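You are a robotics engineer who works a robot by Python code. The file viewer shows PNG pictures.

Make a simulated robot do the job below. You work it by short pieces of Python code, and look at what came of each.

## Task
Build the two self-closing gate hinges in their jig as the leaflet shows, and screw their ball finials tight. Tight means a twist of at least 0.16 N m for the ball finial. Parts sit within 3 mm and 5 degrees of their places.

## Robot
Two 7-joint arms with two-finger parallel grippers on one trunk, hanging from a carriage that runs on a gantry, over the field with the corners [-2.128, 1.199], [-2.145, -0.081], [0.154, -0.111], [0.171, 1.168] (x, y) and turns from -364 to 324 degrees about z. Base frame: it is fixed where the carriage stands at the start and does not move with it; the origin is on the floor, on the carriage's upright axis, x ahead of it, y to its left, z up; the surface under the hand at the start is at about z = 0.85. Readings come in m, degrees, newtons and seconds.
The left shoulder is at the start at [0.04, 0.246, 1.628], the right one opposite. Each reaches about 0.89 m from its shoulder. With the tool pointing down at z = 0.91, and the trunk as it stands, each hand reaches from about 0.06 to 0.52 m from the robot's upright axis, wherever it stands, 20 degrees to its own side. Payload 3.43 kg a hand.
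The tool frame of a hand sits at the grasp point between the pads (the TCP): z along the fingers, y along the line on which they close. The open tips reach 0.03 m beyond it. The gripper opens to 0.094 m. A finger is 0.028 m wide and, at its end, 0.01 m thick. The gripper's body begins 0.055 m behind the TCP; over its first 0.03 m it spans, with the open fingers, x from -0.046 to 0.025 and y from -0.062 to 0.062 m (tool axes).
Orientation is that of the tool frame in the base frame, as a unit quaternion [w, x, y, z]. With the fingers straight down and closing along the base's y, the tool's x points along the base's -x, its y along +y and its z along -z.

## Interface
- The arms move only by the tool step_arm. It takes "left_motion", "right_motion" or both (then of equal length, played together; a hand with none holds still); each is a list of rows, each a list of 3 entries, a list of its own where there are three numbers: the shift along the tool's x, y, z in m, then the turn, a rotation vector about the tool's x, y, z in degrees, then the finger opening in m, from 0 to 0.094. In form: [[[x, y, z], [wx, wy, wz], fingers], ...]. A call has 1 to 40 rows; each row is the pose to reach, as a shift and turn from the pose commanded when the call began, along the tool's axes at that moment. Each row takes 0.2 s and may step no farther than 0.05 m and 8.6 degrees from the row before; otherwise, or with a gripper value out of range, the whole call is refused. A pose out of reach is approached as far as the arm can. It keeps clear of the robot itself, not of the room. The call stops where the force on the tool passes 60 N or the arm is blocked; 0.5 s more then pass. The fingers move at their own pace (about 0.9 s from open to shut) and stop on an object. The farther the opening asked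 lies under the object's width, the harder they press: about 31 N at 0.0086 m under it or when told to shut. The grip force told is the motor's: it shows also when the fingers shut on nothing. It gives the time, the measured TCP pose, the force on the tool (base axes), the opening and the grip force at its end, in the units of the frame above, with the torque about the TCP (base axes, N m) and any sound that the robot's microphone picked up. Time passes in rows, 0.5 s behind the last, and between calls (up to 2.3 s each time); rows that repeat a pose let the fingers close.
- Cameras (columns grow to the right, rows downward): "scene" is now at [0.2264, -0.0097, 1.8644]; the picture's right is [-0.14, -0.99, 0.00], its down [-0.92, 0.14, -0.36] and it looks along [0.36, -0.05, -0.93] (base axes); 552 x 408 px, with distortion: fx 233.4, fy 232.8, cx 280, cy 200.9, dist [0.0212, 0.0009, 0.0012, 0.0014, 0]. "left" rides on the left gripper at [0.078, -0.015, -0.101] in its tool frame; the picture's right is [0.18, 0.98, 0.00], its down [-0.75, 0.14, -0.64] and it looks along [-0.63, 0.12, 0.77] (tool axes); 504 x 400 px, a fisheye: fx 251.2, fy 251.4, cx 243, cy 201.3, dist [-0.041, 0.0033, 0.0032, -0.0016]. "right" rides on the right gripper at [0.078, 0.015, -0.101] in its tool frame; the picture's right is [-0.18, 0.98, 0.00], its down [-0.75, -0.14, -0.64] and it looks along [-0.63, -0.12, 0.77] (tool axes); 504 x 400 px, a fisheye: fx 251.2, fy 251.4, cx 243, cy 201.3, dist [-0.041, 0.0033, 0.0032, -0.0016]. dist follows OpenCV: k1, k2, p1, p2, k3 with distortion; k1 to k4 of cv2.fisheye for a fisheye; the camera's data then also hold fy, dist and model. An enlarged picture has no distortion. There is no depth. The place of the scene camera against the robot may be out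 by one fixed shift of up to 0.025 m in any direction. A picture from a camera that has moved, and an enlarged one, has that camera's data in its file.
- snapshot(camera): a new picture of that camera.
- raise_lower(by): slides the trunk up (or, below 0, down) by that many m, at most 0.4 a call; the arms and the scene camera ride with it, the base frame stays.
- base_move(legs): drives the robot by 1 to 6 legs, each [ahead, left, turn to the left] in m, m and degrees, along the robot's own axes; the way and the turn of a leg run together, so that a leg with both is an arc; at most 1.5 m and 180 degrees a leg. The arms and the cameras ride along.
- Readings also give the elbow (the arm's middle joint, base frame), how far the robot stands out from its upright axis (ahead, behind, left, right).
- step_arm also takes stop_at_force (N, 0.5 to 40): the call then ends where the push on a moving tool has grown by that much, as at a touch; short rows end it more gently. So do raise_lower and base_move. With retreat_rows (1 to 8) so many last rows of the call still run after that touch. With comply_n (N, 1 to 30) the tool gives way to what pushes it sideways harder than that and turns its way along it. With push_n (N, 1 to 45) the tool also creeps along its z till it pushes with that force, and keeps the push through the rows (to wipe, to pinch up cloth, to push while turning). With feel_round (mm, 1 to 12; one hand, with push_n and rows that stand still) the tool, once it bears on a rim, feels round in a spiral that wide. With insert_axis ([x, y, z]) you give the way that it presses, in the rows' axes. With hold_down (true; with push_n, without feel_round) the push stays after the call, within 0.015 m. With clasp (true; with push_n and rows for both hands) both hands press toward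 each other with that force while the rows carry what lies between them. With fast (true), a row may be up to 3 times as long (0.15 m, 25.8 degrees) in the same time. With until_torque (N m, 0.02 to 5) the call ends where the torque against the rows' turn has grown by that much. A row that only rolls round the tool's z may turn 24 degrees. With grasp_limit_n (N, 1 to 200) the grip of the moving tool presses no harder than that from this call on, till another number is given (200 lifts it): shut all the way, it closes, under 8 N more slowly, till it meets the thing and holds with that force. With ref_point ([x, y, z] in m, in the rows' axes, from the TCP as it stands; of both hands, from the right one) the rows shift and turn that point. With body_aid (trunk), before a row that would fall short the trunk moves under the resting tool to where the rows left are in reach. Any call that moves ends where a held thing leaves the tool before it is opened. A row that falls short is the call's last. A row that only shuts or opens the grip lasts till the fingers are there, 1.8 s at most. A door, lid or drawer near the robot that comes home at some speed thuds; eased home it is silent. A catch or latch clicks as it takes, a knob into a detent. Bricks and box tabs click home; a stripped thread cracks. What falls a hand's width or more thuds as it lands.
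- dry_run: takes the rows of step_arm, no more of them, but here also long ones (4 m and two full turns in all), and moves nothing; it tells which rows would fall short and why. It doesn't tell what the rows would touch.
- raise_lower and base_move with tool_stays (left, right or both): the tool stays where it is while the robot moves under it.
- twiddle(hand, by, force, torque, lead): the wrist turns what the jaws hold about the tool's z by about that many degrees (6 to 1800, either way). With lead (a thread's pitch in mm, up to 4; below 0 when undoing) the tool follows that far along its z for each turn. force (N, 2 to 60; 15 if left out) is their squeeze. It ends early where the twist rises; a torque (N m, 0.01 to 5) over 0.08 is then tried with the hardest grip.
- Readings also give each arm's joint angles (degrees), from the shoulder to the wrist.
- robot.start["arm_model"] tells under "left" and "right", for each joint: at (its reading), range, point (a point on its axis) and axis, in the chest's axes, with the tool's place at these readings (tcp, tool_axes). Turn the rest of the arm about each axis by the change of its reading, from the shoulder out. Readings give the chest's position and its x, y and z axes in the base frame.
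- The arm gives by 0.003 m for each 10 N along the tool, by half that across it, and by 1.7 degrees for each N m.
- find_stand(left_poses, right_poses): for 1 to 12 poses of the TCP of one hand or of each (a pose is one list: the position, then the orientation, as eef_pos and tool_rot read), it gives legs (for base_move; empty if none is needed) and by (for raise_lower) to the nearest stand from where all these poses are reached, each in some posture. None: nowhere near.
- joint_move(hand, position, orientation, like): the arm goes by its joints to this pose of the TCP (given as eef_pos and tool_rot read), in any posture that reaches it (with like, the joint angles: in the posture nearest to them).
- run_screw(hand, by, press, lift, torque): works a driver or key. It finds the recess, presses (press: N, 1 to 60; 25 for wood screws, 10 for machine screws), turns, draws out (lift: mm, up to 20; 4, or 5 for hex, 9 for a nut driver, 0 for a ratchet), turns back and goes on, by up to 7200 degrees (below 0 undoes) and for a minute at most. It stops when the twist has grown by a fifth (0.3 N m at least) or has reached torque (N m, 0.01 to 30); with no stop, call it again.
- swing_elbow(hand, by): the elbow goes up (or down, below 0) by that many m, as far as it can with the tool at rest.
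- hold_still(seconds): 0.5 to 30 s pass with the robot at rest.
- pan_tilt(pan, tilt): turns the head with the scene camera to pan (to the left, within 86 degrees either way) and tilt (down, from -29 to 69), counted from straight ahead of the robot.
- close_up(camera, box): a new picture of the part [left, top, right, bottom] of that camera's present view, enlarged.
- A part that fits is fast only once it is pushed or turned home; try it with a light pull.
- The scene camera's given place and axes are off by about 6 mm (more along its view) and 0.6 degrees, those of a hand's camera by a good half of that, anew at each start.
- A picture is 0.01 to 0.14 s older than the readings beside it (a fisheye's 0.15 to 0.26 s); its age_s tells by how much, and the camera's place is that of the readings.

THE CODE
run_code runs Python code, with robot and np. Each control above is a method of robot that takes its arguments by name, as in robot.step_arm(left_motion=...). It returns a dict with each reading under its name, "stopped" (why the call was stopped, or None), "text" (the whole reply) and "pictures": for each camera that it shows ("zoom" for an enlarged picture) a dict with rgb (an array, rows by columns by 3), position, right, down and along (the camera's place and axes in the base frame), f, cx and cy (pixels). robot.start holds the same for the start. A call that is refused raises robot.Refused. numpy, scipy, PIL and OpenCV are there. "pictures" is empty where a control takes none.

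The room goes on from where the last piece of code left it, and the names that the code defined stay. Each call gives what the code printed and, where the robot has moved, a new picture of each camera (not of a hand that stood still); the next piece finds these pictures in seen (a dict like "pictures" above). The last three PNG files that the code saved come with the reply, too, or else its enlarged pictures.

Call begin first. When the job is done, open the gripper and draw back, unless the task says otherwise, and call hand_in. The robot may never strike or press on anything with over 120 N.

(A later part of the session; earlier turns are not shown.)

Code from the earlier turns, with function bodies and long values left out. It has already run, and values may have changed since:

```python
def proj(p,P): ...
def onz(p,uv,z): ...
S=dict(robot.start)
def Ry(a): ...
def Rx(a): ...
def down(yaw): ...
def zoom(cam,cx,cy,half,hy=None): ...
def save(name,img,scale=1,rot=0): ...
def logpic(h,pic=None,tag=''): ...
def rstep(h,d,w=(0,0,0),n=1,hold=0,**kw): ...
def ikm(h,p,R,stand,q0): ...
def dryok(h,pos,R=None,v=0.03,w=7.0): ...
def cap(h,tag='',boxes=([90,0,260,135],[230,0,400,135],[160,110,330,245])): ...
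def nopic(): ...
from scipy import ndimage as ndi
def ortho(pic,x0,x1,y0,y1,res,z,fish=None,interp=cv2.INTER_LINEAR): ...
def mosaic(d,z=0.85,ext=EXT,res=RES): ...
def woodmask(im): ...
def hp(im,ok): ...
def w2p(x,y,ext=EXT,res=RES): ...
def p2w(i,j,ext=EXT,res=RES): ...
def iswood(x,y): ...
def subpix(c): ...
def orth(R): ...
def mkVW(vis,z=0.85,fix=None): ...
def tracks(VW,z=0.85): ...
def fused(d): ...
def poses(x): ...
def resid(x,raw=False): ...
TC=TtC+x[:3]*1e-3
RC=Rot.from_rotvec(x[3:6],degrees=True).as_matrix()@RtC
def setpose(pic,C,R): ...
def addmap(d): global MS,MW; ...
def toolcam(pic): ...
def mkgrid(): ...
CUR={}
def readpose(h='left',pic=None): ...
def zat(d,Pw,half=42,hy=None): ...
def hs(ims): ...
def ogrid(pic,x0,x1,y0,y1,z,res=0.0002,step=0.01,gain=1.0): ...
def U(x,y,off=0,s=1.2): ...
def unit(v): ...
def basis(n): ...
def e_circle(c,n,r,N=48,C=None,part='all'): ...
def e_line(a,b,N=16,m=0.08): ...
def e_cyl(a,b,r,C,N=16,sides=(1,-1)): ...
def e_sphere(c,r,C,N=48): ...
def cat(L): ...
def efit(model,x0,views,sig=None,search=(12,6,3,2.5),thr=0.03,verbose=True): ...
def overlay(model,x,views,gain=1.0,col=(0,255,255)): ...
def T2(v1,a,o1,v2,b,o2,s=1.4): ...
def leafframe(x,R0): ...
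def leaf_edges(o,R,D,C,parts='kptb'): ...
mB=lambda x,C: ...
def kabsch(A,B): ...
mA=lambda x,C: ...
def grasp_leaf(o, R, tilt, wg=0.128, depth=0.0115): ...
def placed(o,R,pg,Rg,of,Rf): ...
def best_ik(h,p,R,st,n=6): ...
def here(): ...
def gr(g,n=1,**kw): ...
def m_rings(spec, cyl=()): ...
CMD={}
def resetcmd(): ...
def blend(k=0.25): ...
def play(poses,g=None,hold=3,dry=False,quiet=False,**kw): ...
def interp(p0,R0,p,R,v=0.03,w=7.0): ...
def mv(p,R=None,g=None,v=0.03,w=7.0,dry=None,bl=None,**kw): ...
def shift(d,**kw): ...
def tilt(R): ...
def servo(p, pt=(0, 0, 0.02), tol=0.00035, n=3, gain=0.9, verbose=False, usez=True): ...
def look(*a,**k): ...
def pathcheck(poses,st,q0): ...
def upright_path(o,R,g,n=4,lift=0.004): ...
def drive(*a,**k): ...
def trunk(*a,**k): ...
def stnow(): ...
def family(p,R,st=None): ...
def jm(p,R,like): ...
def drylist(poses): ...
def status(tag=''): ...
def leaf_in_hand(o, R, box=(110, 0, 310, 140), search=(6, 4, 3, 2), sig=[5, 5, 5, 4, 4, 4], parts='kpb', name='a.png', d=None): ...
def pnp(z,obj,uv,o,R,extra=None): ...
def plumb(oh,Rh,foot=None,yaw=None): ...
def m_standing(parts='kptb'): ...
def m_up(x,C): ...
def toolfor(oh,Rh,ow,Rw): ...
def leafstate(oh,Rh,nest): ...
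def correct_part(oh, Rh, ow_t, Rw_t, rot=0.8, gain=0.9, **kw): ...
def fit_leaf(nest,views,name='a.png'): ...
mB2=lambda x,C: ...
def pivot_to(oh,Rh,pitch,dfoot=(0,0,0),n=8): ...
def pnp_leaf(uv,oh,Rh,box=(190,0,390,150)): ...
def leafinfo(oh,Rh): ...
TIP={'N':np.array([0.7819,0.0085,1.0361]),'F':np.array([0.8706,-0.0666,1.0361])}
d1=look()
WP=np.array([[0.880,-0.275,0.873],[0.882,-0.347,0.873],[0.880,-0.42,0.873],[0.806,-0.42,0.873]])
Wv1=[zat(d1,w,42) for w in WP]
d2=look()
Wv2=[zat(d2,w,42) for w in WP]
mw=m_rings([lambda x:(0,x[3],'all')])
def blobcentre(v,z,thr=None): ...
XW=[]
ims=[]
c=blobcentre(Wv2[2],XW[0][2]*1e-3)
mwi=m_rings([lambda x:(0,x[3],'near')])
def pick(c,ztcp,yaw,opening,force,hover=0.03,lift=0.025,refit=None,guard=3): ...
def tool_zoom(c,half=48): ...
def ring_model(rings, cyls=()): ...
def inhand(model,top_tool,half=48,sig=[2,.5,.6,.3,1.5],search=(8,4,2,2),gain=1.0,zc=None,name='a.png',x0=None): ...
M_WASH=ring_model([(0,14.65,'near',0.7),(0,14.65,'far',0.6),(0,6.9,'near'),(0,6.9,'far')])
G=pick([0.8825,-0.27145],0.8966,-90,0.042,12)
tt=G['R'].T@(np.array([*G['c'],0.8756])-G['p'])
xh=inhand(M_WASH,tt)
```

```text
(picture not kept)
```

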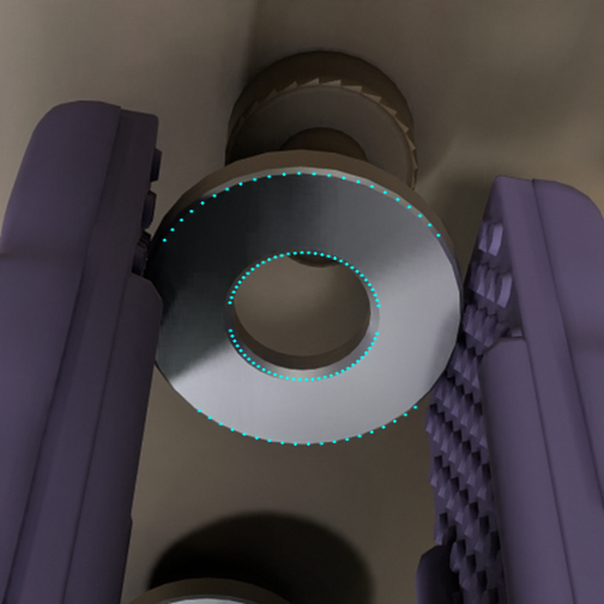

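```python
m_tip=m_rings([lambda x:(0,4.0,'all')],[lambda x:(-60,-16,6.0)])
m_tip0=m_rings([lambda x:(0,4.0,'all')])
def fit_tip(k,d=None,name='b.png',model=None,update=True):
    d=d or look(verbose=False); z=zat(d,TIP[k]-[0,0,0.01],42); model=model or m_tip0
    x=efit(model,TIP[k]*1e3,[z],sig=[2,2,0.05],search=(7,4,2,2)); save(name,overlay(model,x,[z]),0.8)
    print('tip shift',(x-TIP[k]*1e3).round(2))
    if update and np.linalg.norm(x-TIP[k]*1e3)<2.5: TIP[k]=np.array([x[0]*1e-3,x[1]*1e-3,TIP[k][2]])
def part_pt(xh,h): return np.array(xh[:3])*1e-3+Rx(xh[3])@Ry(xh[4])@np.array([0,0,h*1e-3])
def over_pin(k,pt,yaw,clear):
    R=down(yaw); return TIP[k]+[0,0,clear]-R@pt,R
pt=part_pt(xh,3)
trunk(1.58); assert not S['stopped']
mv([*CMD['p'][:2],1.11],down(-90),quiet=True)
mv(*over_pin('F',pt,-90,0.045))
fit_tip('F')
mv(*over_pin('F',pt,-90,0.006),v=0.008,bl=True)
servo(TIP['F']+[0,0,0.004],pt=pt,n=3)
xh=inhand(M_WASH,np.array(xh[:3])*1e-3)
```

```text
chest [0.1559, -0.0981, 1.5796]
trunk F [0.7, -0.5, 0.4] T [0.0, 0.03, 0.0] gap 0.0294 ff 11.8 p [0.8814, -0.2712, 1.0513] q [24, 79, -65, 64, -49, 7, 66] 
mv F [-0.7, 0.8, -0.8] T [0.01, 0.02, -0.01] gap 0.0294 ff 11.3 p [0.8685, -0.0668, 1.1051] q [10, 104, -91, 88, -10, 15, 79] 
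fit [ 870.69  -66.66 1036.09] sd [0.02 0.03 0.05] n 48 / 48 med px 0.41 inl 0.94
tip shift [ 0.09 -0.06 -0.01]
mv F [-0.9, 0.0, 0.4] T [-0.03, 0.01, 0.02] gap 0.0294 ff 11.4 p [0.8678, -0.0654, 1.0657] q [9, 98, -91, 83, -8, 15, 79] 
  err [ 1.02 -0.24 -2.6 ] z [ 0.0011  0.0022 -1.    ] n 301
  err [ 0.37  0.67 -0.5 ] z [ 0.0009  0.0022 -1.    ] n 300
  err [-1.04 -0.13  0.41] z [ 0.001   0.0019 -1.    ] n 296
  err [ 0.73 -0.29 -0.33] z [ 0.0013  0.0021 -1.    ] n 297
fit [ 0.44  0.3  19.36 -0.05  1.66] sd [0.22 0.05 0.36 0.22 0.31] n 83 / 106 med px 0.66 inl 0.63
at 370 s; pictures: scene, right, left, b.png, z.png, a.png
```

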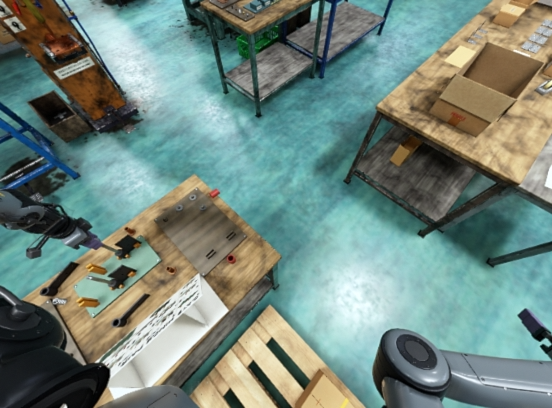

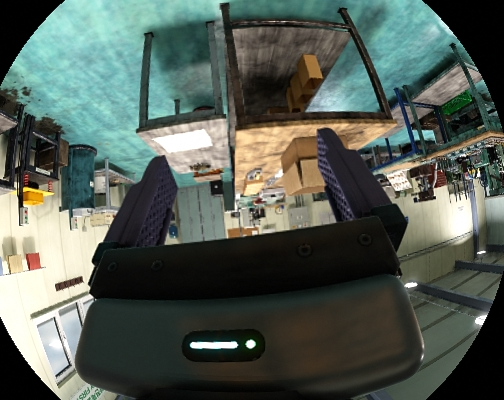

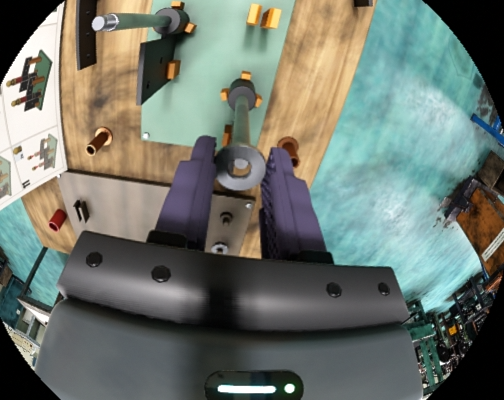

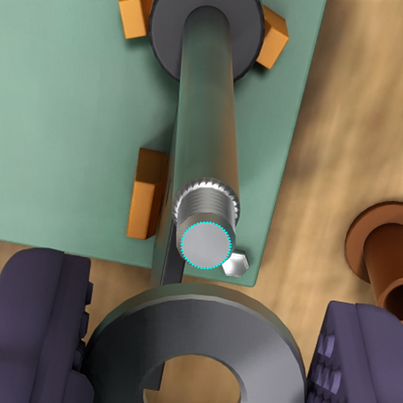

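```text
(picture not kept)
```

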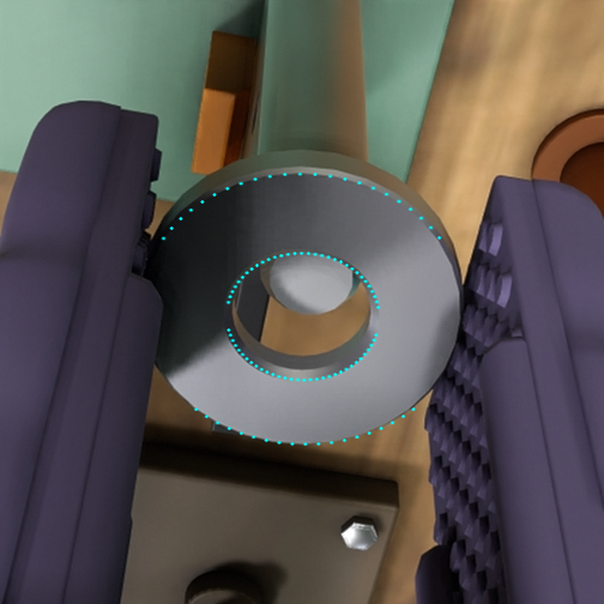

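```python
M_WASH=ring_model([(0,14.65,'near',0.7),(0,14.65,'far',0.6),(0,7.05,'near'),(0,7.05,'far')])
xh=inhand(M_WASH,tt,sig=[2,1,.1,.3,1.0]); pt=part_pt(xh,3)
def err(k,pt):
    if CUR.get('t')!=S['time']: look(verbose=False)
    q=CUR['p']+CUR['R']@pt; e=q-TIP[k]; print('  part-tip',(e*1e3).round(2),'n',CUR['n']); return e
e=err('F',pt)
shift([-0.5*e[0],-0.5*e[1],-0.011],v=0.002,stop_at_force=2.5); e=err('F',pt)
xh2=inhand(M_WASH,np.array(xh[:3])*1e-3,sig=[2,1,.1,.3,3])
```

```text
fit [-0.55  0.31 20.92 -0.07  0.59] sd [0.06 0.02 0.1  0.21 0.15] n 85 / 106 med px 0.52 inl 0.71
  part-tip [-0.88 -0.31  3.52] n 297
mv F [0.4, -0.2, -1.9] T [-0.04, -0.03, 0.02] gap 0.0294 ff 11.5 p [0.8702, -0.0648, 1.0516] q [9, 95, -92, 80, -8, 15, 79] 
  part-tip [ 0.38 -0.17 -8.48] n 282
fit [-0.49  0.33 20.87  0.    0.88] sd [0.06 0.02 0.1  0.21 0.15] n 90 / 106 med px 0.64 inl 0.72
at 372 s; pictures: scene, left, z.png, a.png
```

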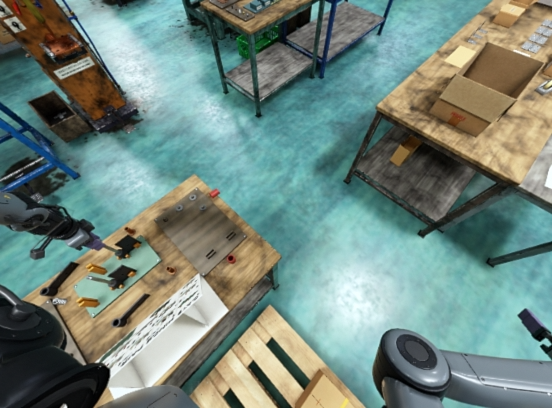

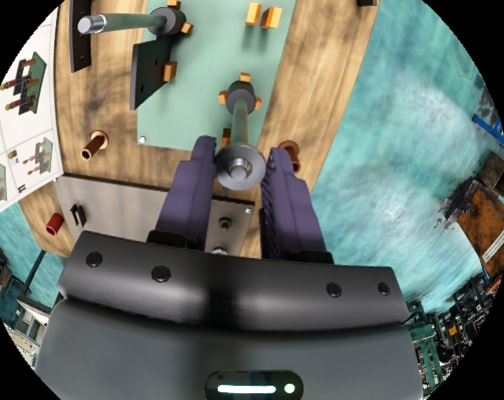

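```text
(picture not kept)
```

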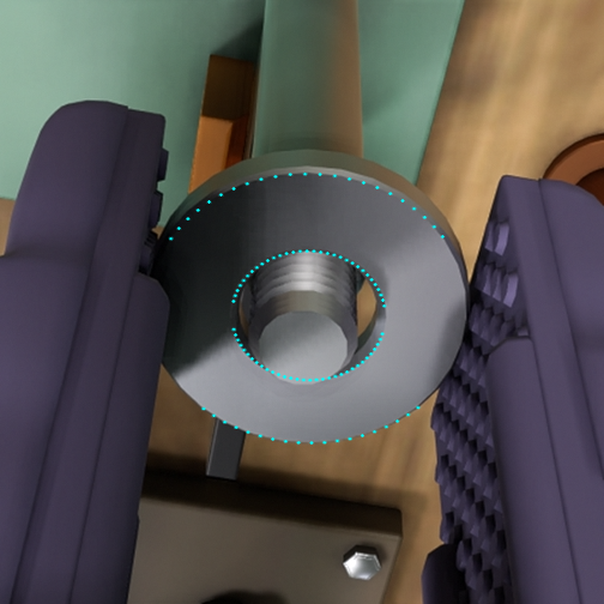

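```python
shift([-0.3*e[0],-0.3*e[1],-0.012],v=0.002,stop_at_force=3); e=err('F',pt); assert not S['stopped']
shift([-0.5*e[0],-0.5*e[1],-0.025],v=0.004,stop_at_force=3); e=err('F',pt); assert not S['stopped']
shift([-0.5*e[0],-0.5*e[1],0.989-CUR['p'][2]],v=0.004,stop_at_force=3); e=err('F',pt)
xh2=inhand(M_WASH,np.array(xh[:3])*1e-3,sig=[2,1,.1,.3,3])
```

```text
mv F [0.6, 0.1, -0.9] T [0.02, 0.0, 0.0] gap 0.0294 ff 11.2 p [0.8686, -0.0655, 1.0408] q [9, 93, -92, 78, -7, 15, 80] 
  part-tip [ -0.04   0.35 -19.6 ] n 261
mv F [-0.4, -0.8, 0.0] T [0.05, -0.01, 0.01] gap 0.0294 ff 11.1 p [0.8704, -0.0655, 1.0155] q [8, 89, -92, 74, -7, 16, 80] 
  part-tip [  0.2    0.12 -44.12] n 245
mv F [1.0, 0.3, -0.1] T [-0.01, 0.0, -0.04] gap 0.0294 ff 10.7 p [0.8699, -0.0671, 0.9889] q [8, 84, -92, 68, -6, 16, 80] 
  part-tip [ -0.38  -0.12 -71.45] n 200
fit [-0.3   0.27 20.88  0.16  0.42] sd [0.06 0.02 0.1  0.2  0.21] n 64 / 106 med px 0.43 inl 0.67
at 378 s; pictures: scene, left, z.png, a.png
```

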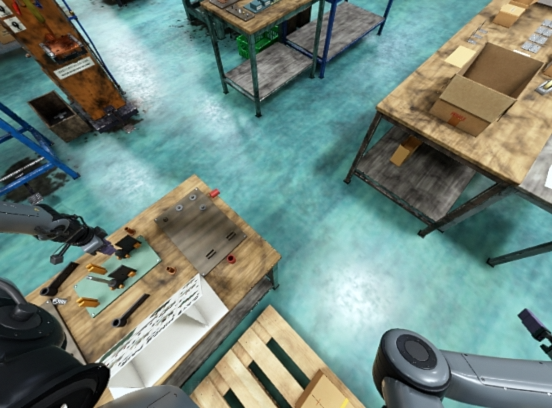

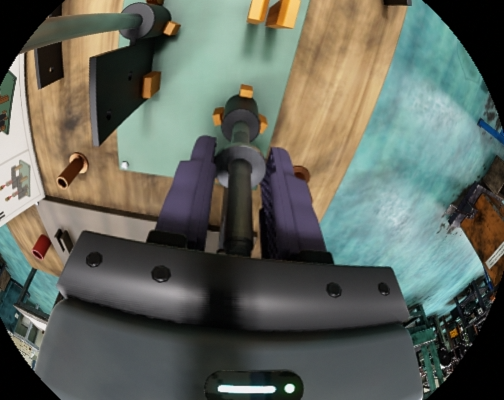

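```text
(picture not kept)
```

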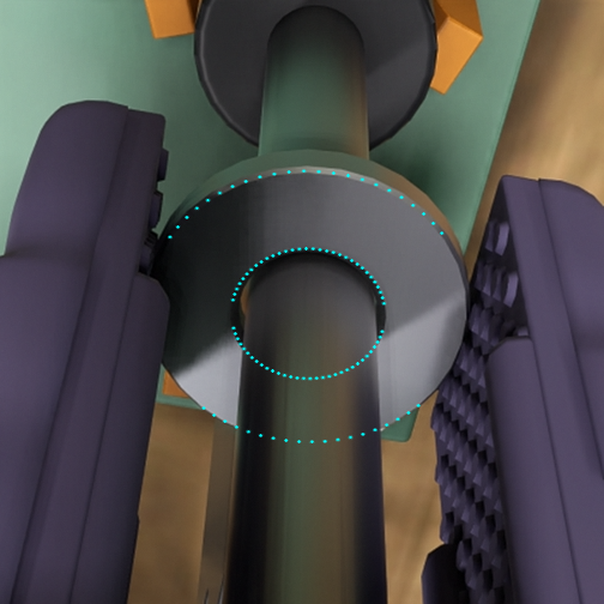

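```python
gr(0.040,n=3)
d=look(); z=zat(d,[*TIP['F'][:2],0.911],42)
mwc=m_rings([lambda x:(0,14.65,'near'),lambda x:(0,14.65,'far')])
x=efit(mwc,[870.6,-66.5,911.5],[z],sig=[.5,.5,2],search=(6,3,2)); save('a.png',overlay(mwc,x,[z],gain=1.4),1.2)
shift([0,0,0.11],v=0.012)
```

```text
grip F [0.1, 0.6, -0.6] T [-0.04, -0.04, -0.02] gap 0.0408 ff 0.1 p [0.8699, -0.067, 0.9889] q [8, 84, -92, 68, -6, 16, 80] 
look n 196 med 0.08 corr [-0.22  0.59  0.1   0.01 -0.01 -0.04] sig [0.07 0.05 0.05] p [ 0.87   -0.0662  0.9886] z [ 0.0009  0.0017 -1.    ] yaw -89.96
fit [870.5  -66.88 911.32] sd [0.02 0.08 0.19] n 38 / 48 med px 0.17 inl 1.00
mv F [0.0, -0.4, 0.1] T [-0.01, 0.02, 0.01] gap 0.0408 ff 0.1 p [0.8705, -0.0648, 1.0984] q [12, 103, -92, 87, -10, 16, 78]
at 382 s; pictures: scene, left, z.png, a.png
```

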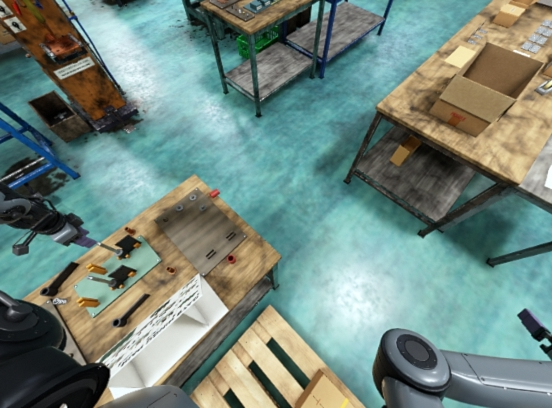

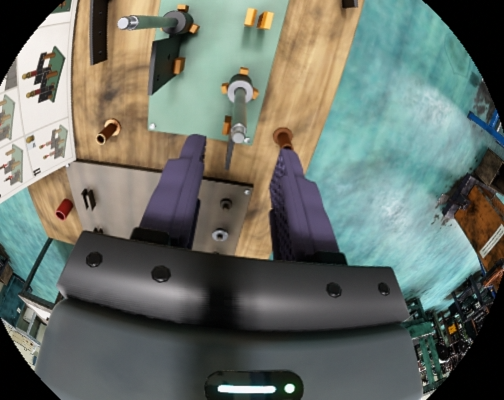

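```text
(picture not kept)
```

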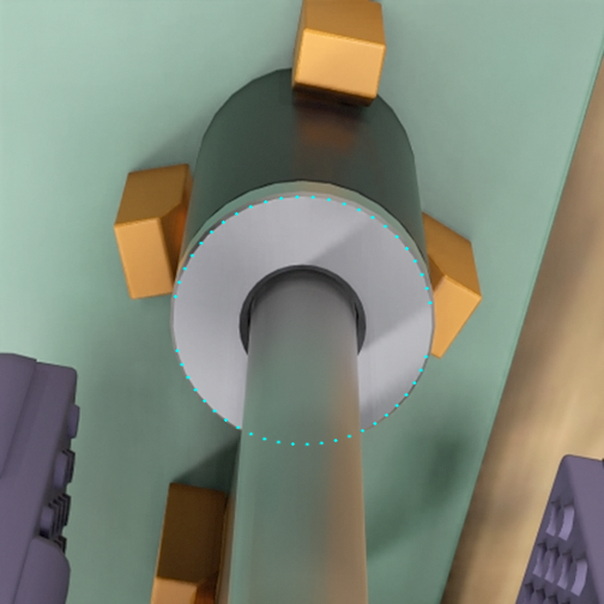

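```python
def align(k,pt,yaw,tipfit=True,clear=0.004,high=0.045):
    mv(*over_pin(k,pt,yaw,high),quiet=True)
    if tipfit: fit_tip(k)
    mv(*over_pin(k,pt,yaw,clear+0.010),v=0.008,bl=True,quiet=True)
    e=err(k,pt)
    for i in range(4):
        dz=min(0,max(-0.005,clear-e[2]))
        if i and np.linalg.norm(e[:2])<0.0006 and e[2]<clear+0.002: break
        shift([-0.7*e[0],-0.7*e[1],dz],v=0.003,quiet=True,hold=2); e=err(k,pt)
    return e
def slide(k,pt,depths,force=3,gain=0.4):
    e=err(k,pt)
    for dp in depths:
        dz=-dp-e[2]
        shift([-gain*e[0],-gain*e[1],dz],v=0.002 if dp<0.026 else 0.004,stop_at_force=force); e=err(k,pt)
        if S['stopped']: return False
    return True
def fetch_washer(c):
    mv([c[0],c[1],1.12],down(-90),g=0.042,quiet=True)
    trunk(1.45); assert not S['stopped']
    def refit(d,c):
        z=zat(d,[*c,0.8756],42); x=efit(mwc,[c[0]*1e3,c[1]*1e3,875.6],[z],sig=[2,2,.05],search=(10,5,2)); save('c.png',overlay(mwc,x,[z]),0.7)
        assert np.linalg.norm(x[:2]*1e-3-c)<0.002; return x[:2]*1e-3
    G=pick(c,0.8966,-90,0.042,12,hover=0.04,refit=refit)
    tt=G['R'].T@(np.array([*G['c'],0.8756])-G['p']); print(tt*1e3)
    assert abs(G['gap']-0.0294)<0.001
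    return inhand(M_WASH,tt,sig=[2,1,.1,.3,1.0])
xh=fetch_washer(np.array([0.8814,-0.3461]))
```

```text
chest [0.1543, -0.099, 1.4504]
trunk F [0.4, 0.6, -0.3] T [-0.04, -0.01, 0.02] gap 0.0422 ff 0.0 p [0.879, -0.3449, 0.993] q [36, 77, -59, 62, -66, 1, 64] 
fit [ 881.57 -345.62  875.64] sd [0.03 0.03 0.05] n 48 / 48 med px 0.86 inl 0.56
  err [ 0.41 -0.44 -0.95] z [ 0.0016  0.0037 -1.    ] n 79
  err [-1.2  -0.08 -0.51] z [ 0.0022  0.0026 -1.    ] n 38
  err [ 0.25 -0.48  0.74] z [ 0.0025  0.0044 -1.    ] n 39
  err [ 0.02  1.43 -0.5 ] z [ 0.0033  0.0042 -1.    ] n 37
grip F [-0.5, -0.6, 0.9] T [0.01, -0.01, 0.01] gap 0.0296 ff 9.8 p [0.8816, -0.3477, 0.8962] q [36, 62, -63, 40, -58, 3, 54] 
look n 36 med 0.05 corr [-1.17  1.    0.3   0.06  0.03  0.03] sig [0.1  0.11 0.14] p [ 0.8809 -0.3464  0.8962] z [-0.0039 -0.0038 -1.    ] yaw -89.98
mv F [-1.0, -0.5, -0.2] T [0.0, 0.01, -0.01] gap 0.0296 ff 9.8 p [0.8809, -0.3447, 0.921] q [35, 67, -61, 47, -60, 2, 57] 
[ 0.8266  0.709  20.5536]
fit [ 0.28  0.31 20.5   0.09  0.99] sd [0.06 0.03 0.1  0.18 0.13] n 95 / 106 med px 0.60 inl 0.75
at 398 s; pictures: scene, right, left, c.png, z.png, a.png
```

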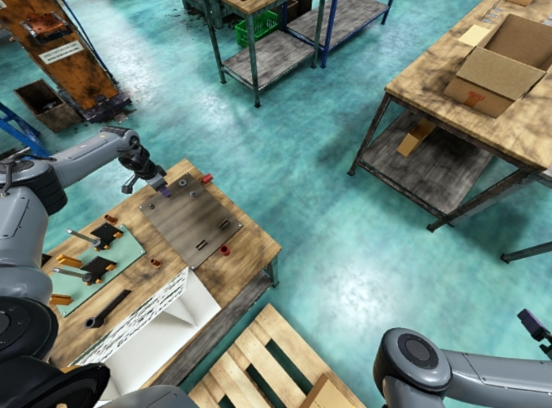

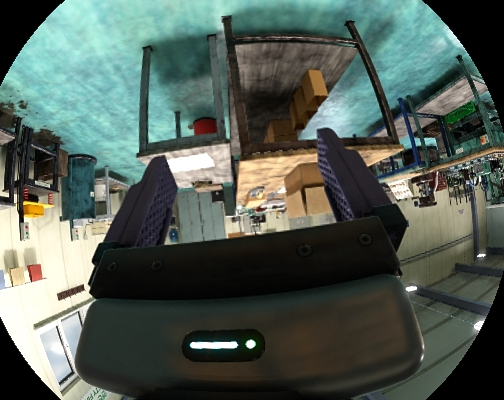

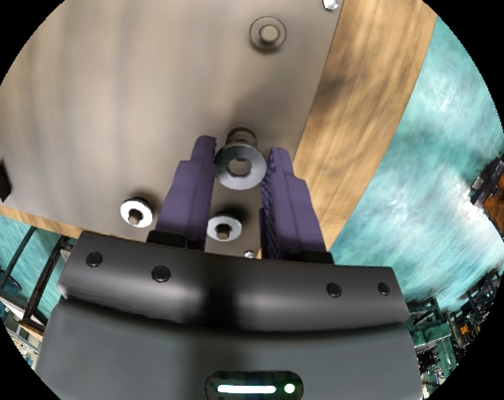

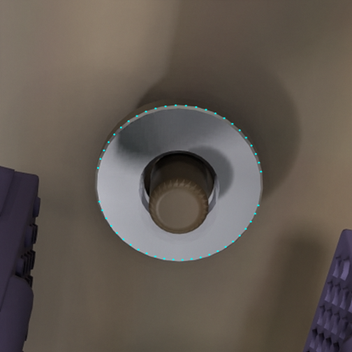

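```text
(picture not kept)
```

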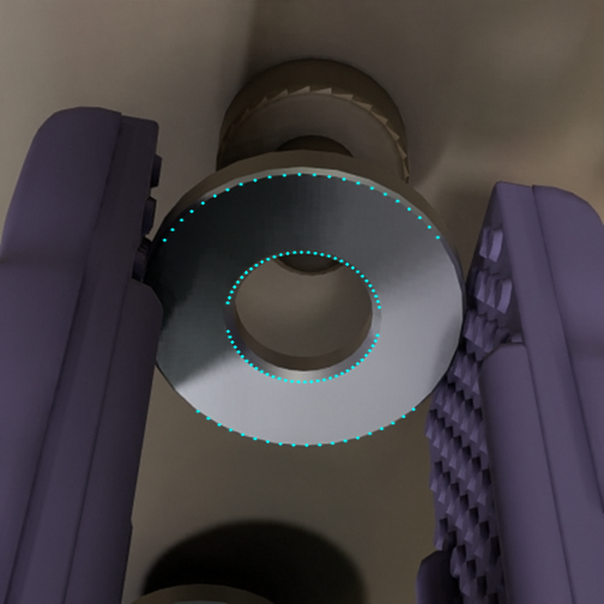

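```python
def ring_on(k,xh,th,model,yaw=-90):
    pt=part_pt(xh,th)
    e=align(k,pt,yaw); assert np.linalg.norm(e[:2])<0.0012
    ok=slide(k,pt,[0.008,0.020,0.045,0.047+pt[2]])
    x=inhand(model,np.array(xh[:3])*1e-3,sig=[2,1,.1,.3,3]); return ok
def drop_check(k,ztop,r,opening):
    gr(opening,n=3); d=look(verbose=False); z=zat(d,[*TIP[k][:2],ztop],42)
    m=m_rings([lambda x:(0,r,'near'),lambda x:(0,r,'far')])
    x=efit(m,[*TIP[k][:2]*1e3,ztop*1e3],[z],sig=[.5,.5,2],search=(6,3,2)); save('a.png',overlay(m,x,[z],gain=1.4),1.0)
    shift([0,0,1.10-CMD['p'][2]],v=0.012,quiet=True); return x
trunk(1.58); assert not S['stopped']
mv([*CMD['p'][:2],1.11],down(-90),quiet=True)
if ring_on('N',xh,3,M_WASH): drop_check('N',0.9113,14.65,0.04)
```

```text
chest [0.1546, -0.0992, 1.5807]
trunk F [-0.7, -0.1, -0.7] T [0.01, 0.03, 0.0] gap 0.0296 ff 9.6 p [0.8814, -0.3446, 1.0488] q [36, 67, -63, 47, -59, 2, 57] 
fit [ 781.96    8.68 1036.08] sd [0.02 0.03 0.05] n 48 / 48 med px 0.45 inl 1.00
tip shift [ 0.06  0.18 -0.02]
  part-tip [-0.36 -0.97 14.48] n 438
  part-tip [ 0.79  0.45 10.05] n 438
  part-tip [-0.54  0.48  4.43] n 435
  part-tip [0.24 0.03 4.35] n 436
  part-tip [0.24 0.03 4.35] n 436
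mv F [0.5, 0.6, -1.0] T [0.01, 0.01, 0.0] gap 0.0296 ff 9.7 p [0.7813, 0.008, 1.0513] q [5, 98, -104, 95, 9, 3, 80] 
  part-tip [ 0.16 -0.21 -8.32] n 419
mv F [-0.4, -0.2, -1.2] T [0.01, -0.02, 0.03] gap 0.0296 ff 9.7 p [0.7821, 0.0093, 1.0458] q [5, 97, -104, 94, 9, 3, 80] STOP stopped in row 5 (left hand): the force on the tool changed by as much as was asked; the comman
  part-tip [  1.17   0.22 -13.29] n 412
fit [ 0.35  0.37 20.45  0.34  1.27] sd [0.06 0.03 0.1  0.22 0.15] n 79 / 106 med px 0.71 inl 0.62
at 413 s; pictures: scene, right, left, b.png, z.png, a.png
```

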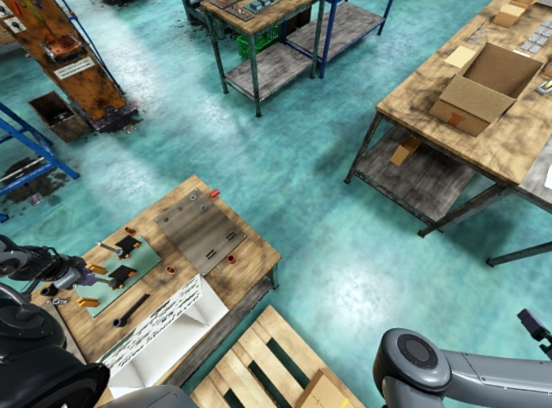

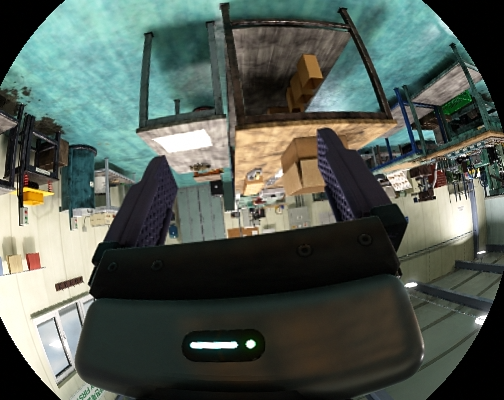

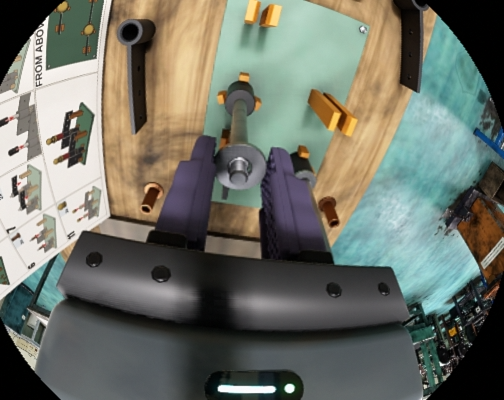

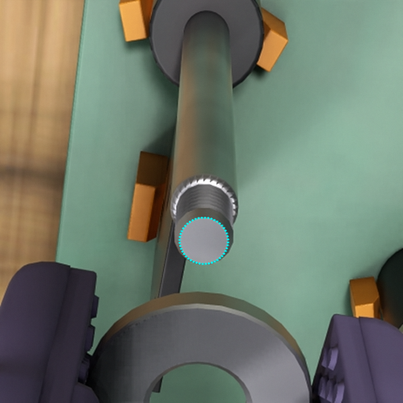

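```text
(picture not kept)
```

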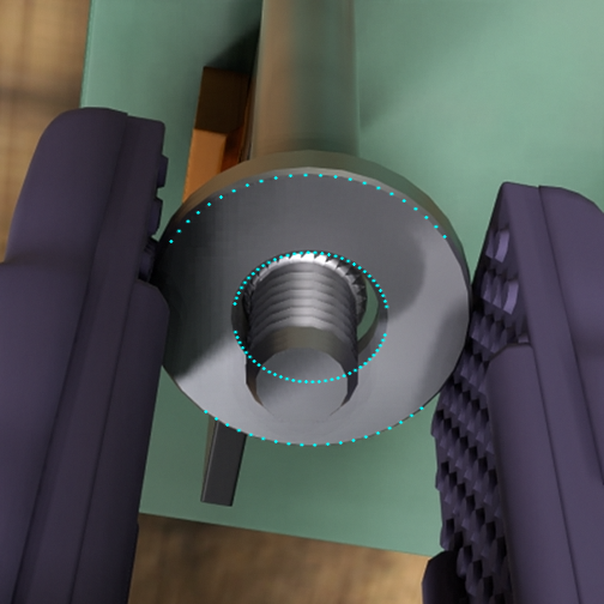

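```python
def slide(k,pt,depths,force=3,gain=0.4,retries=3):
    e=err(k,pt)
    for dp in depths:
        while True:
            shift([-gain*e[0],-gain*e[1],-dp-e[2]],v=0.002 if dp<0.026 else 0.004,stop_at_force=force,quiet=True); st=S['stopped']; e=err(k,pt)
            if not st: break
            if retries==0: return False
            retries-=1
            shift([-0.7*e[0],-0.7*e[1],0.0012],quiet=True,hold=2); e=err(k,pt)
    status('slid'); return True
pt=part_pt(xh,3); e=err('N',pt)
shift([-0.7*e[0],-0.7*e[1],0.0012],quiet=True,hold=2)
ok=slide('N',pt,[0.020,0.045,0.047+pt[2]])
x=inhand(M_WASH,np.array(xh[:3])*1e-3,sig=[2,1,.1,.3,3],name='b.png')
if ok: drop_check('N',0.9113,14.65,0.04)
```

```text
part-tip [  1.17   0.22 -13.29] n 412
  part-tip [ -0.47   0.05 -12.31] n 414
  part-tip [ -1.12   0.4  -19.15] n 408
  part-tip [  0.63  -0.53 -45.3 ] n 361
  part-tip [  0.01  -0.55 -69.86] n 299
slid F [0.9, 0.3, 0.4] T [0.01, 0.0, 0.0] gap 0.0296 ff 9.2 p [0.7812, 0.0077, 0.9894] q [4, 87, -104, 84, 10, 3, 83] 
fit [ 0.53  0.24 20.43  0.07  0.6 ] sd [0.06 0.02 0.1  0.19 0.21] n 59 / 106 med px 0.36 inl 0.71
grip F [-0.4, -0.4, 0.1] T [0.0, 0.01, 0.01] gap 0.0403 ff 0.0 p [0.7812, 0.0077, 0.9894] q [4, 87, -104, 84, 10, 3, 83] 
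fit [782.04   8.25 911.31] sd [0.02 0.07 0.19] n 39 / 48 med px 0.15 inl 1.00
at 423 s; pictures: scene, left, b.png, z.png, a.png
```

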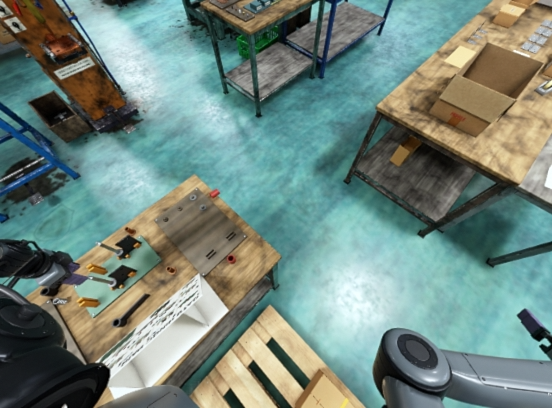

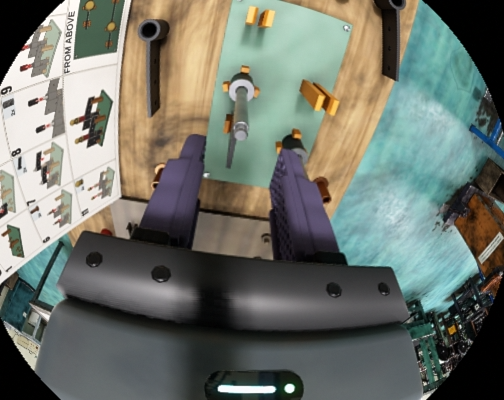

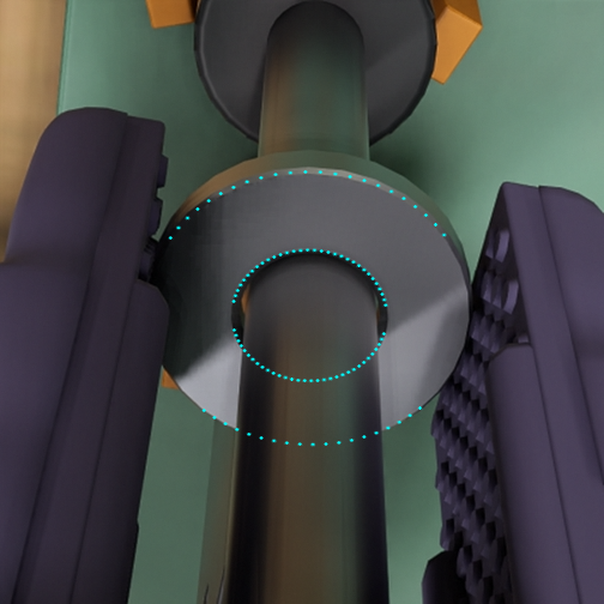

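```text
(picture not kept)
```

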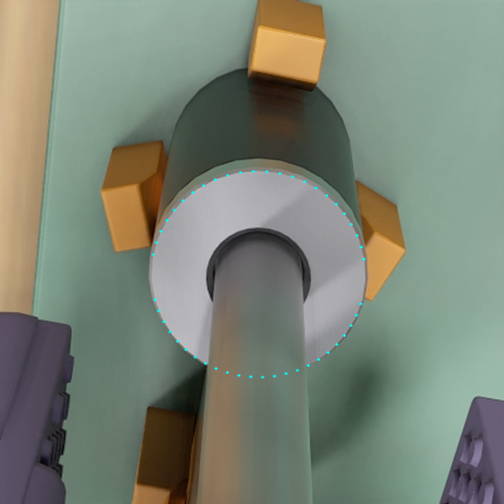

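```python
mv([0.80,0.0,1.17],down(-90),quiet=True)
drive(0.155,0.15,-70); assert not S['stopped']
trunk(1.53); assert not S['stopped']
mv([0.82,0.33,1.03],down(-90)); d1=look()
mv([0.80,0.34,1.03],down(170)); d2=look()
save('a.png',hs([ogrid(d1,0.55,0.99,0.14,0.50,0.865,res=0.0006,step=0.05),ogrid(d2,0.55,0.99,0.14,0.50,0.865,res=0.0006,step=0.05)]))
```

```text
stand [0.1507, 0.1482, -70.4] [0.1523, 0.1498, 1.5796]
drive F [-0.2, 0.3, 0.5] T [0.01, -0.01, 0.01] gap 0.0403 ff 0.1 p [0.766, 0.3731, 1.17] q [2, 118, -99, 108, 6, 10, 78] 
chest [0.1526, 0.149, 1.5302]
trunk F [0.1, 0.4, -0.8] T [0.0, 0.01, -0.01] gap 0.0403 ff 0.0 p [0.7642, 0.372, 1.1207] q [2, 118, -99, 108, 6, 10, 78] 
mv F [0.4, 0.3, -0.1] T [0.0, 0.04, 0.0] gap 0.0403 ff 0.1 p [0.8197, 0.3289, 1.0299] q [2, 101, -89, 90, -3, 12, 70] 
look n 87 med 0.18 corr [-0.1  -0.9   0.64  0.09 -0.02 -0.04] sig [0.2  0.17 0.14] p [0.8198 0.3277 1.0298] z [ 0.003  -0.0025 -1.    ] yaw -90.10
mv F [-0.3, 0.0, 0.3] T [0.0, 0.03, 0.0] gap 0.0403 ff 0.1 p [0.7991, 0.3394, 1.0308] q [-11, 102, -82, 93, 4, 10, -28] 
look n 276 med 0.09 corr [ 1.05 -0.54  0.29  0.04  0.18 -0.05] sig [0.06 0.03 0.06] p [0.801  0.3383 1.0313] z [-0.0049 -0.001  -1.    ] yaw 169.76
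at 434 s; pictures: scene, right, left, z.png, a.png
```

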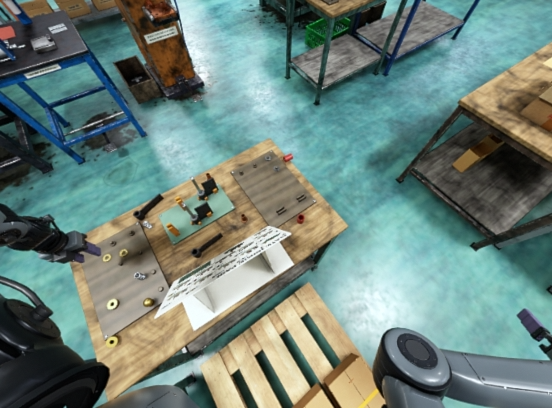

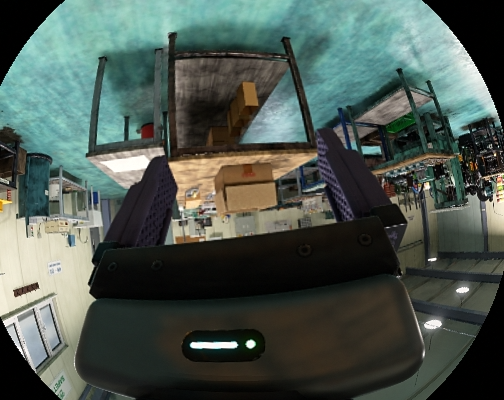

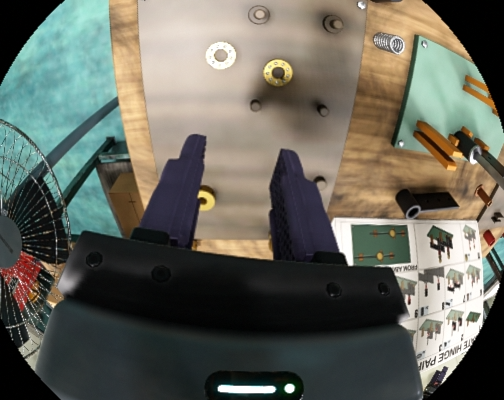

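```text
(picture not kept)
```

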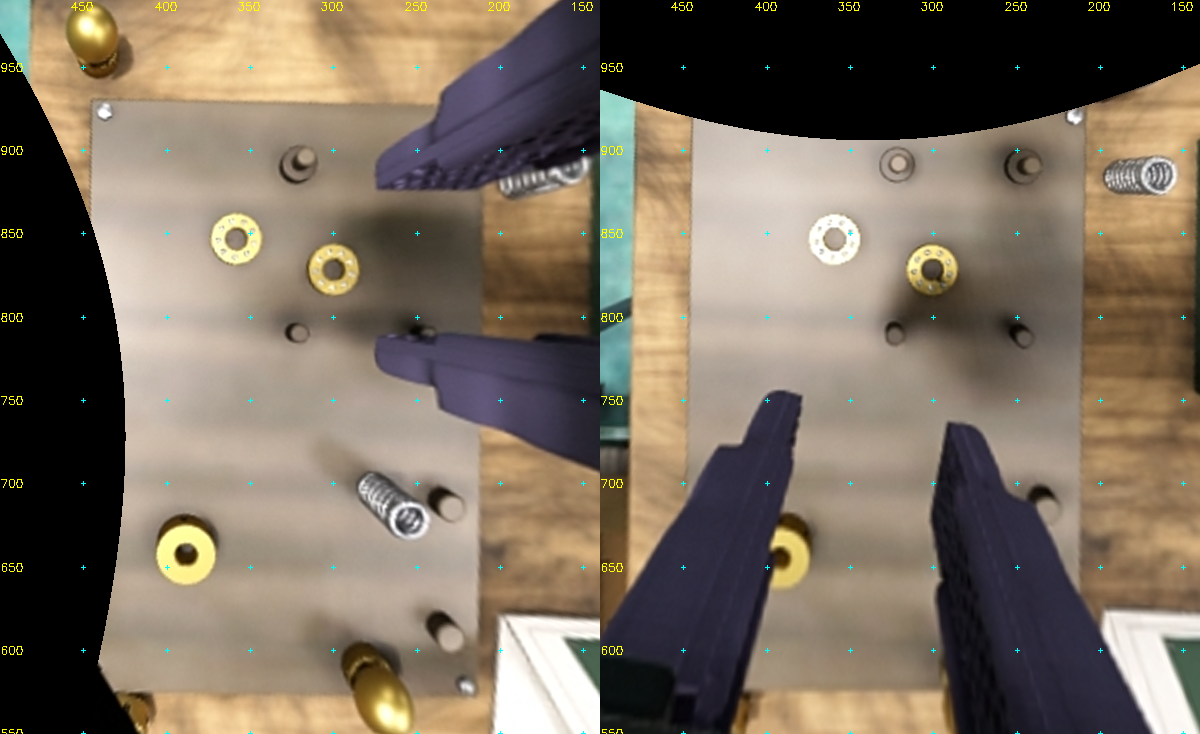

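```python
CG=np.array([[0.829,0.3005,0.867],[0.847,0.3595,0.867]])
Cv2=[zat(d2,c,42) for c in CG]; SP1v=[zat(d2,[0.884,0.19,0.875],42)]
mv([0.84,0.33,0.99],down(-70)); d3=look(); Cv3=[zat(d3,c,42) for c in CG]
mc=m_rings([lambda x:(0,x[3],'far'),lambda x:(0,x[4],'near')])
XC=[efit(mc,[*CG[k]*1e3,14.8,6.8],[Cv2[k],Cv3[k]],search=(8,4,2,2)) for k in(0,1)]
save('a.png',np.vstack([overlay(mc,XC[k],[Cv2[k],Cv3[k]]) for k in(0,1)]),0.9)
```

```text
mv F [0.3, 0.5, 0.1] T [0.0, -0.02, 0.04] gap 0.0403 ff 0.1 p [0.8391, 0.3293, 0.9901] q [0, 94, -86, 79, -4, 15, 90] 
look n 126 med 0.09 corr [ 1.21 -1.16  0.99 -0.05  0.04  0.03] sig [0.12 0.1  0.11] p [0.8404 0.3282 0.9905] z [-0.0028 -0.0024 -1.    ] yaw -69.91
fit [828.84 301.07 868.42  14.78   6.89] sd [0.02 0.04 0.14 0.04 0.03] n 93 / 96 med px 0.26 inl 0.91
fit [846.91 358.87 869.42  14.51   7.05] sd [0.02 0.02 0.27 0.06 0.04] n 96 / 96 med px 0.29 inl 0.75
at 438 s; pictures: scene, left, z.png, a.png
```

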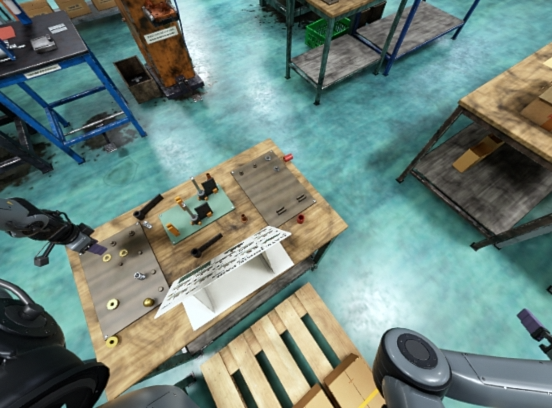

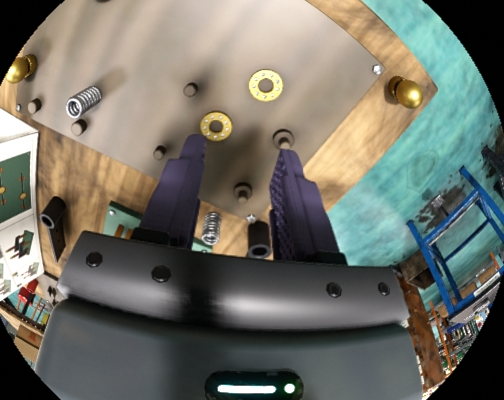

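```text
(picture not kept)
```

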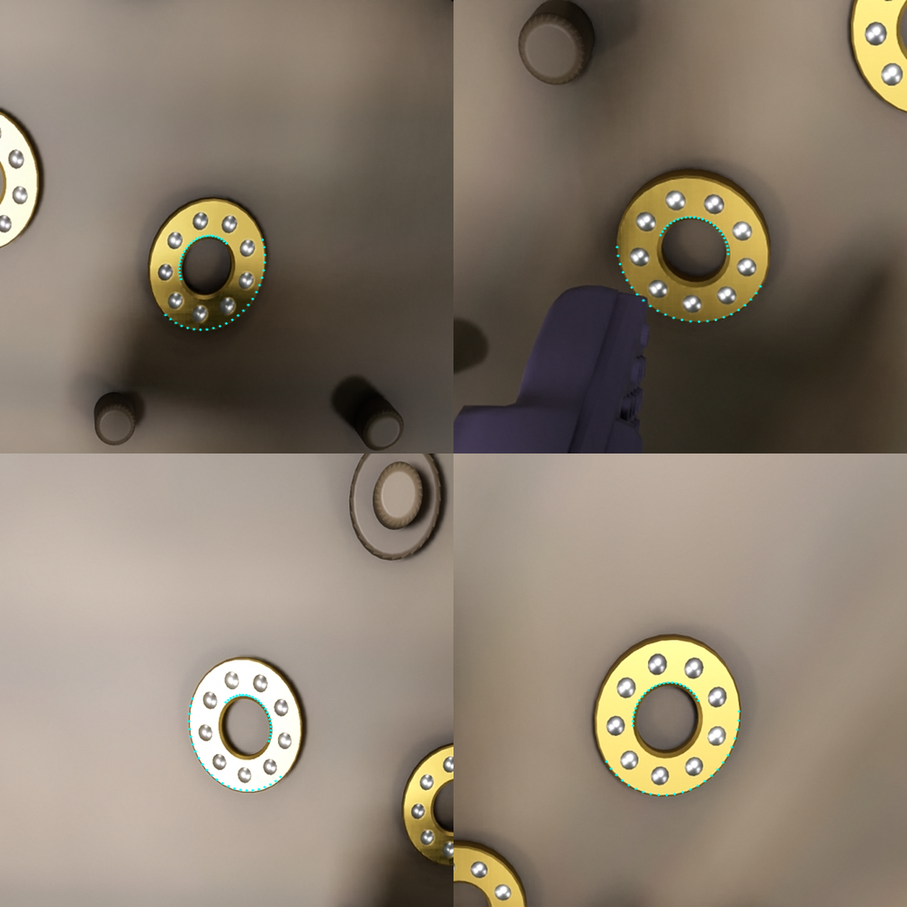

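```python
m_cage=m_rings([lambda x:(0,14.7,'far'),lambda x:(0,14.7,'near')])
def refit_with(model,z0,search=(10,5,2),tol=0.003,half=42,zc=None,gain=1.0):
    def refit(d,c):
        z=zat(d,[*c,z0 if zc is None else zc],half); x=efit(model,[c[0]*1e3,c[1]*1e3,z0*1e3],[z],sig=[2,2,.05],search=search); save('c.png',overlay(model,x,[z],gain),0.7)
        assert np.linalg.norm(x[:2]*1e-3-c)<tol; return x[:2]*1e-3
    return refit
def down_to_touch(c,zt,yaw,opening,refit):
    c=np.array(c[:2],float)
    mv([*c,zt+0.07],down(yaw),g=opening,quiet=True); mv([*c,zt+0.04],down(yaw),bl=True,v=0.015,quiet=True)
    c=refit(look(verbose=False),c)
    servo([*c,zt+0.02],n=1,tol=0.0007)
    shift([0,0,-0.032],v=0.005,stop_at_force=3,quiet=True); assert not S['stopped']
    servo([*c,zt+0.007-0.02],n=1,tol=0.0007,gain=0.7)
    shift([0,0,-0.011],v=0.001,stop_at_force=2.5); d=look(); print('off',((d['p'][:2]+0.025*d['R'][:2,2]-c)*1e3).round(2)); return c
c=down_to_touch([0.8469,0.3590],0.8915,-90,0.040,refit_with(m_cage,0.8684))
z=tool_zoom([0,0,0.025],55); save('a.png',z['rgb'])
```

```text
fit [846.37 360.18 868.41] sd [0.03 0.03 0.05] n 46 / 48 med px 0.62 inl 0.63
  err [0.2  2.43 1.14] z [ 0.0022 -0.0078 -1.    ] n 1
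  err [-0.32  0.08 -0.18] z [ 0.0018 -0.0057 -1.    ] n 1
  err [ 0.29 -0.45 -1.59] z [ 0.002  -0.0059 -1.    ] n 0
  err [-0.07 -0.05 -0.43] z [ 0.0012 -0.0046 -1.    ] n 0
mv F [-0.6, 0.2, 0.4] T [-0.01, -0.03, 0.0] gap 0.0403 ff 0.1 p [0.8468, 0.3617, 0.8919] q [-3, 74, -87, 52, 0, 22, 70] STOP stopped in row 9 (left hand): the force on the tool changed by as much as was asked; the comman
look n 0 med 0.00 corr [0. 0. 0. 0. 0. 0.] sig [0.5 0.5 0.5] p [0.8472 0.3614 0.8919] z [ 0.0018 -0.0056 -1.    ] yaw -89.74
off [0.84 1.11]
at 447 s; pictures: scene, left, c.png, z.png, a.png
```

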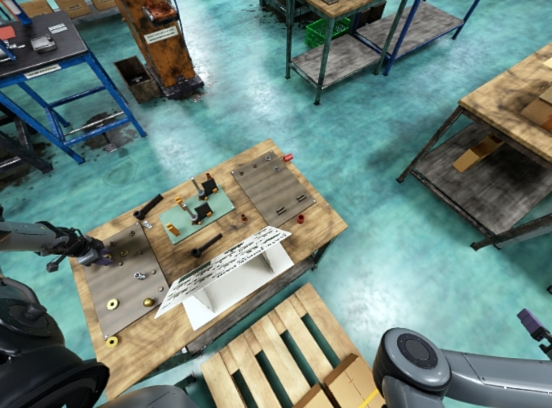

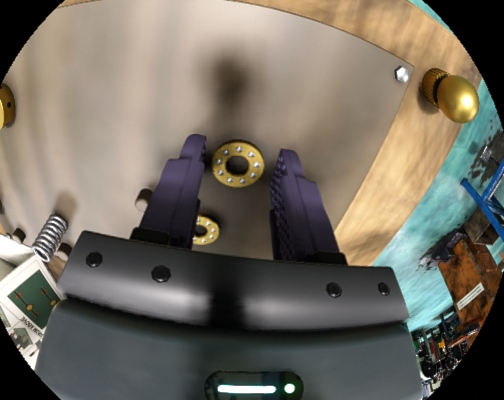

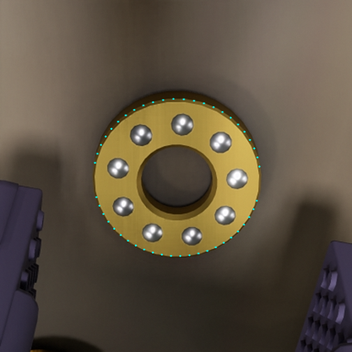

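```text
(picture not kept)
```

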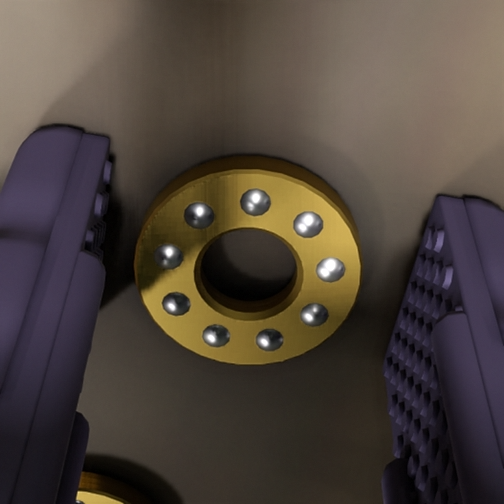

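```python
M_CAGE=ring_model([(0,14.7,'near',0.7),(0,14.7,'far',0.6),(0,7.05,'near')])
def close_and_lift(c,ztop,force,model,lift=0.025,sig=[2,1,.15,.3,1.0],**kw):
    gr(0.0,grasp_limit_n=force,n=2); d=look(verbose=False); tt=d['R'].T@(np.array([*c,ztop])-d['p']); print(tt*1e3)
    x0=inhand(model,tt,sig=sig,name='b.png',**kw)
    shift([0,0,lift],v=0.005)
    return inhand(model,x0[:3]*1e-3,sig=sig,**kw)
xh=close_and_lift(c,0.8684,12,M_CAGE)
```

```text
grip F [-0.5, 0.7, -0.3] T [-0.02, 0.0, -0.02] gap 0.029 ff 11.6 p [0.8466, 0.3614, 0.892] q [-2, 74, -87, 52, -1, 22, 69] 
[-0.7578 -0.301  23.7022]
fit [ 0.17  0.25 23.65 -0.06  0.26] sd [0.08 0.02 0.14 0.17 0.16] n 70 / 74 med px 0.23 inl 0.73
mv F [0.4, -0.8, -0.1] T [0.01, 0.0, -0.02] gap 0.029 ff 11.3 p [0.8463, 0.359, 0.9168] q [-3, 79, -87, 59, 0, 20, 69] 
fit [ 0.17  0.26 23.64  0.01  0.38] sd [0.08 0.02 0.14 0.18 0.16] n 72 / 74 med px 0.28 inl 0.71
at 450 s; pictures: scene, left, z.png, b.png, a.png
```

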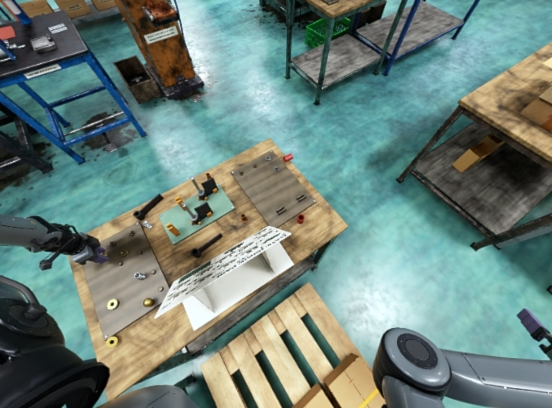

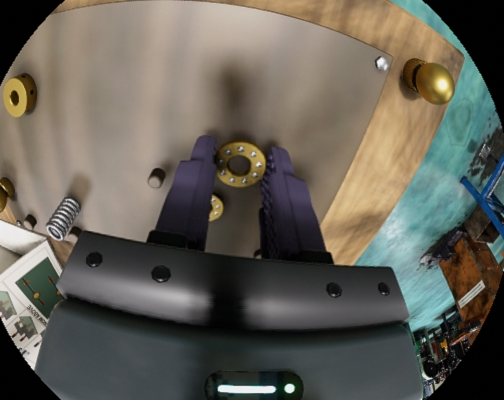

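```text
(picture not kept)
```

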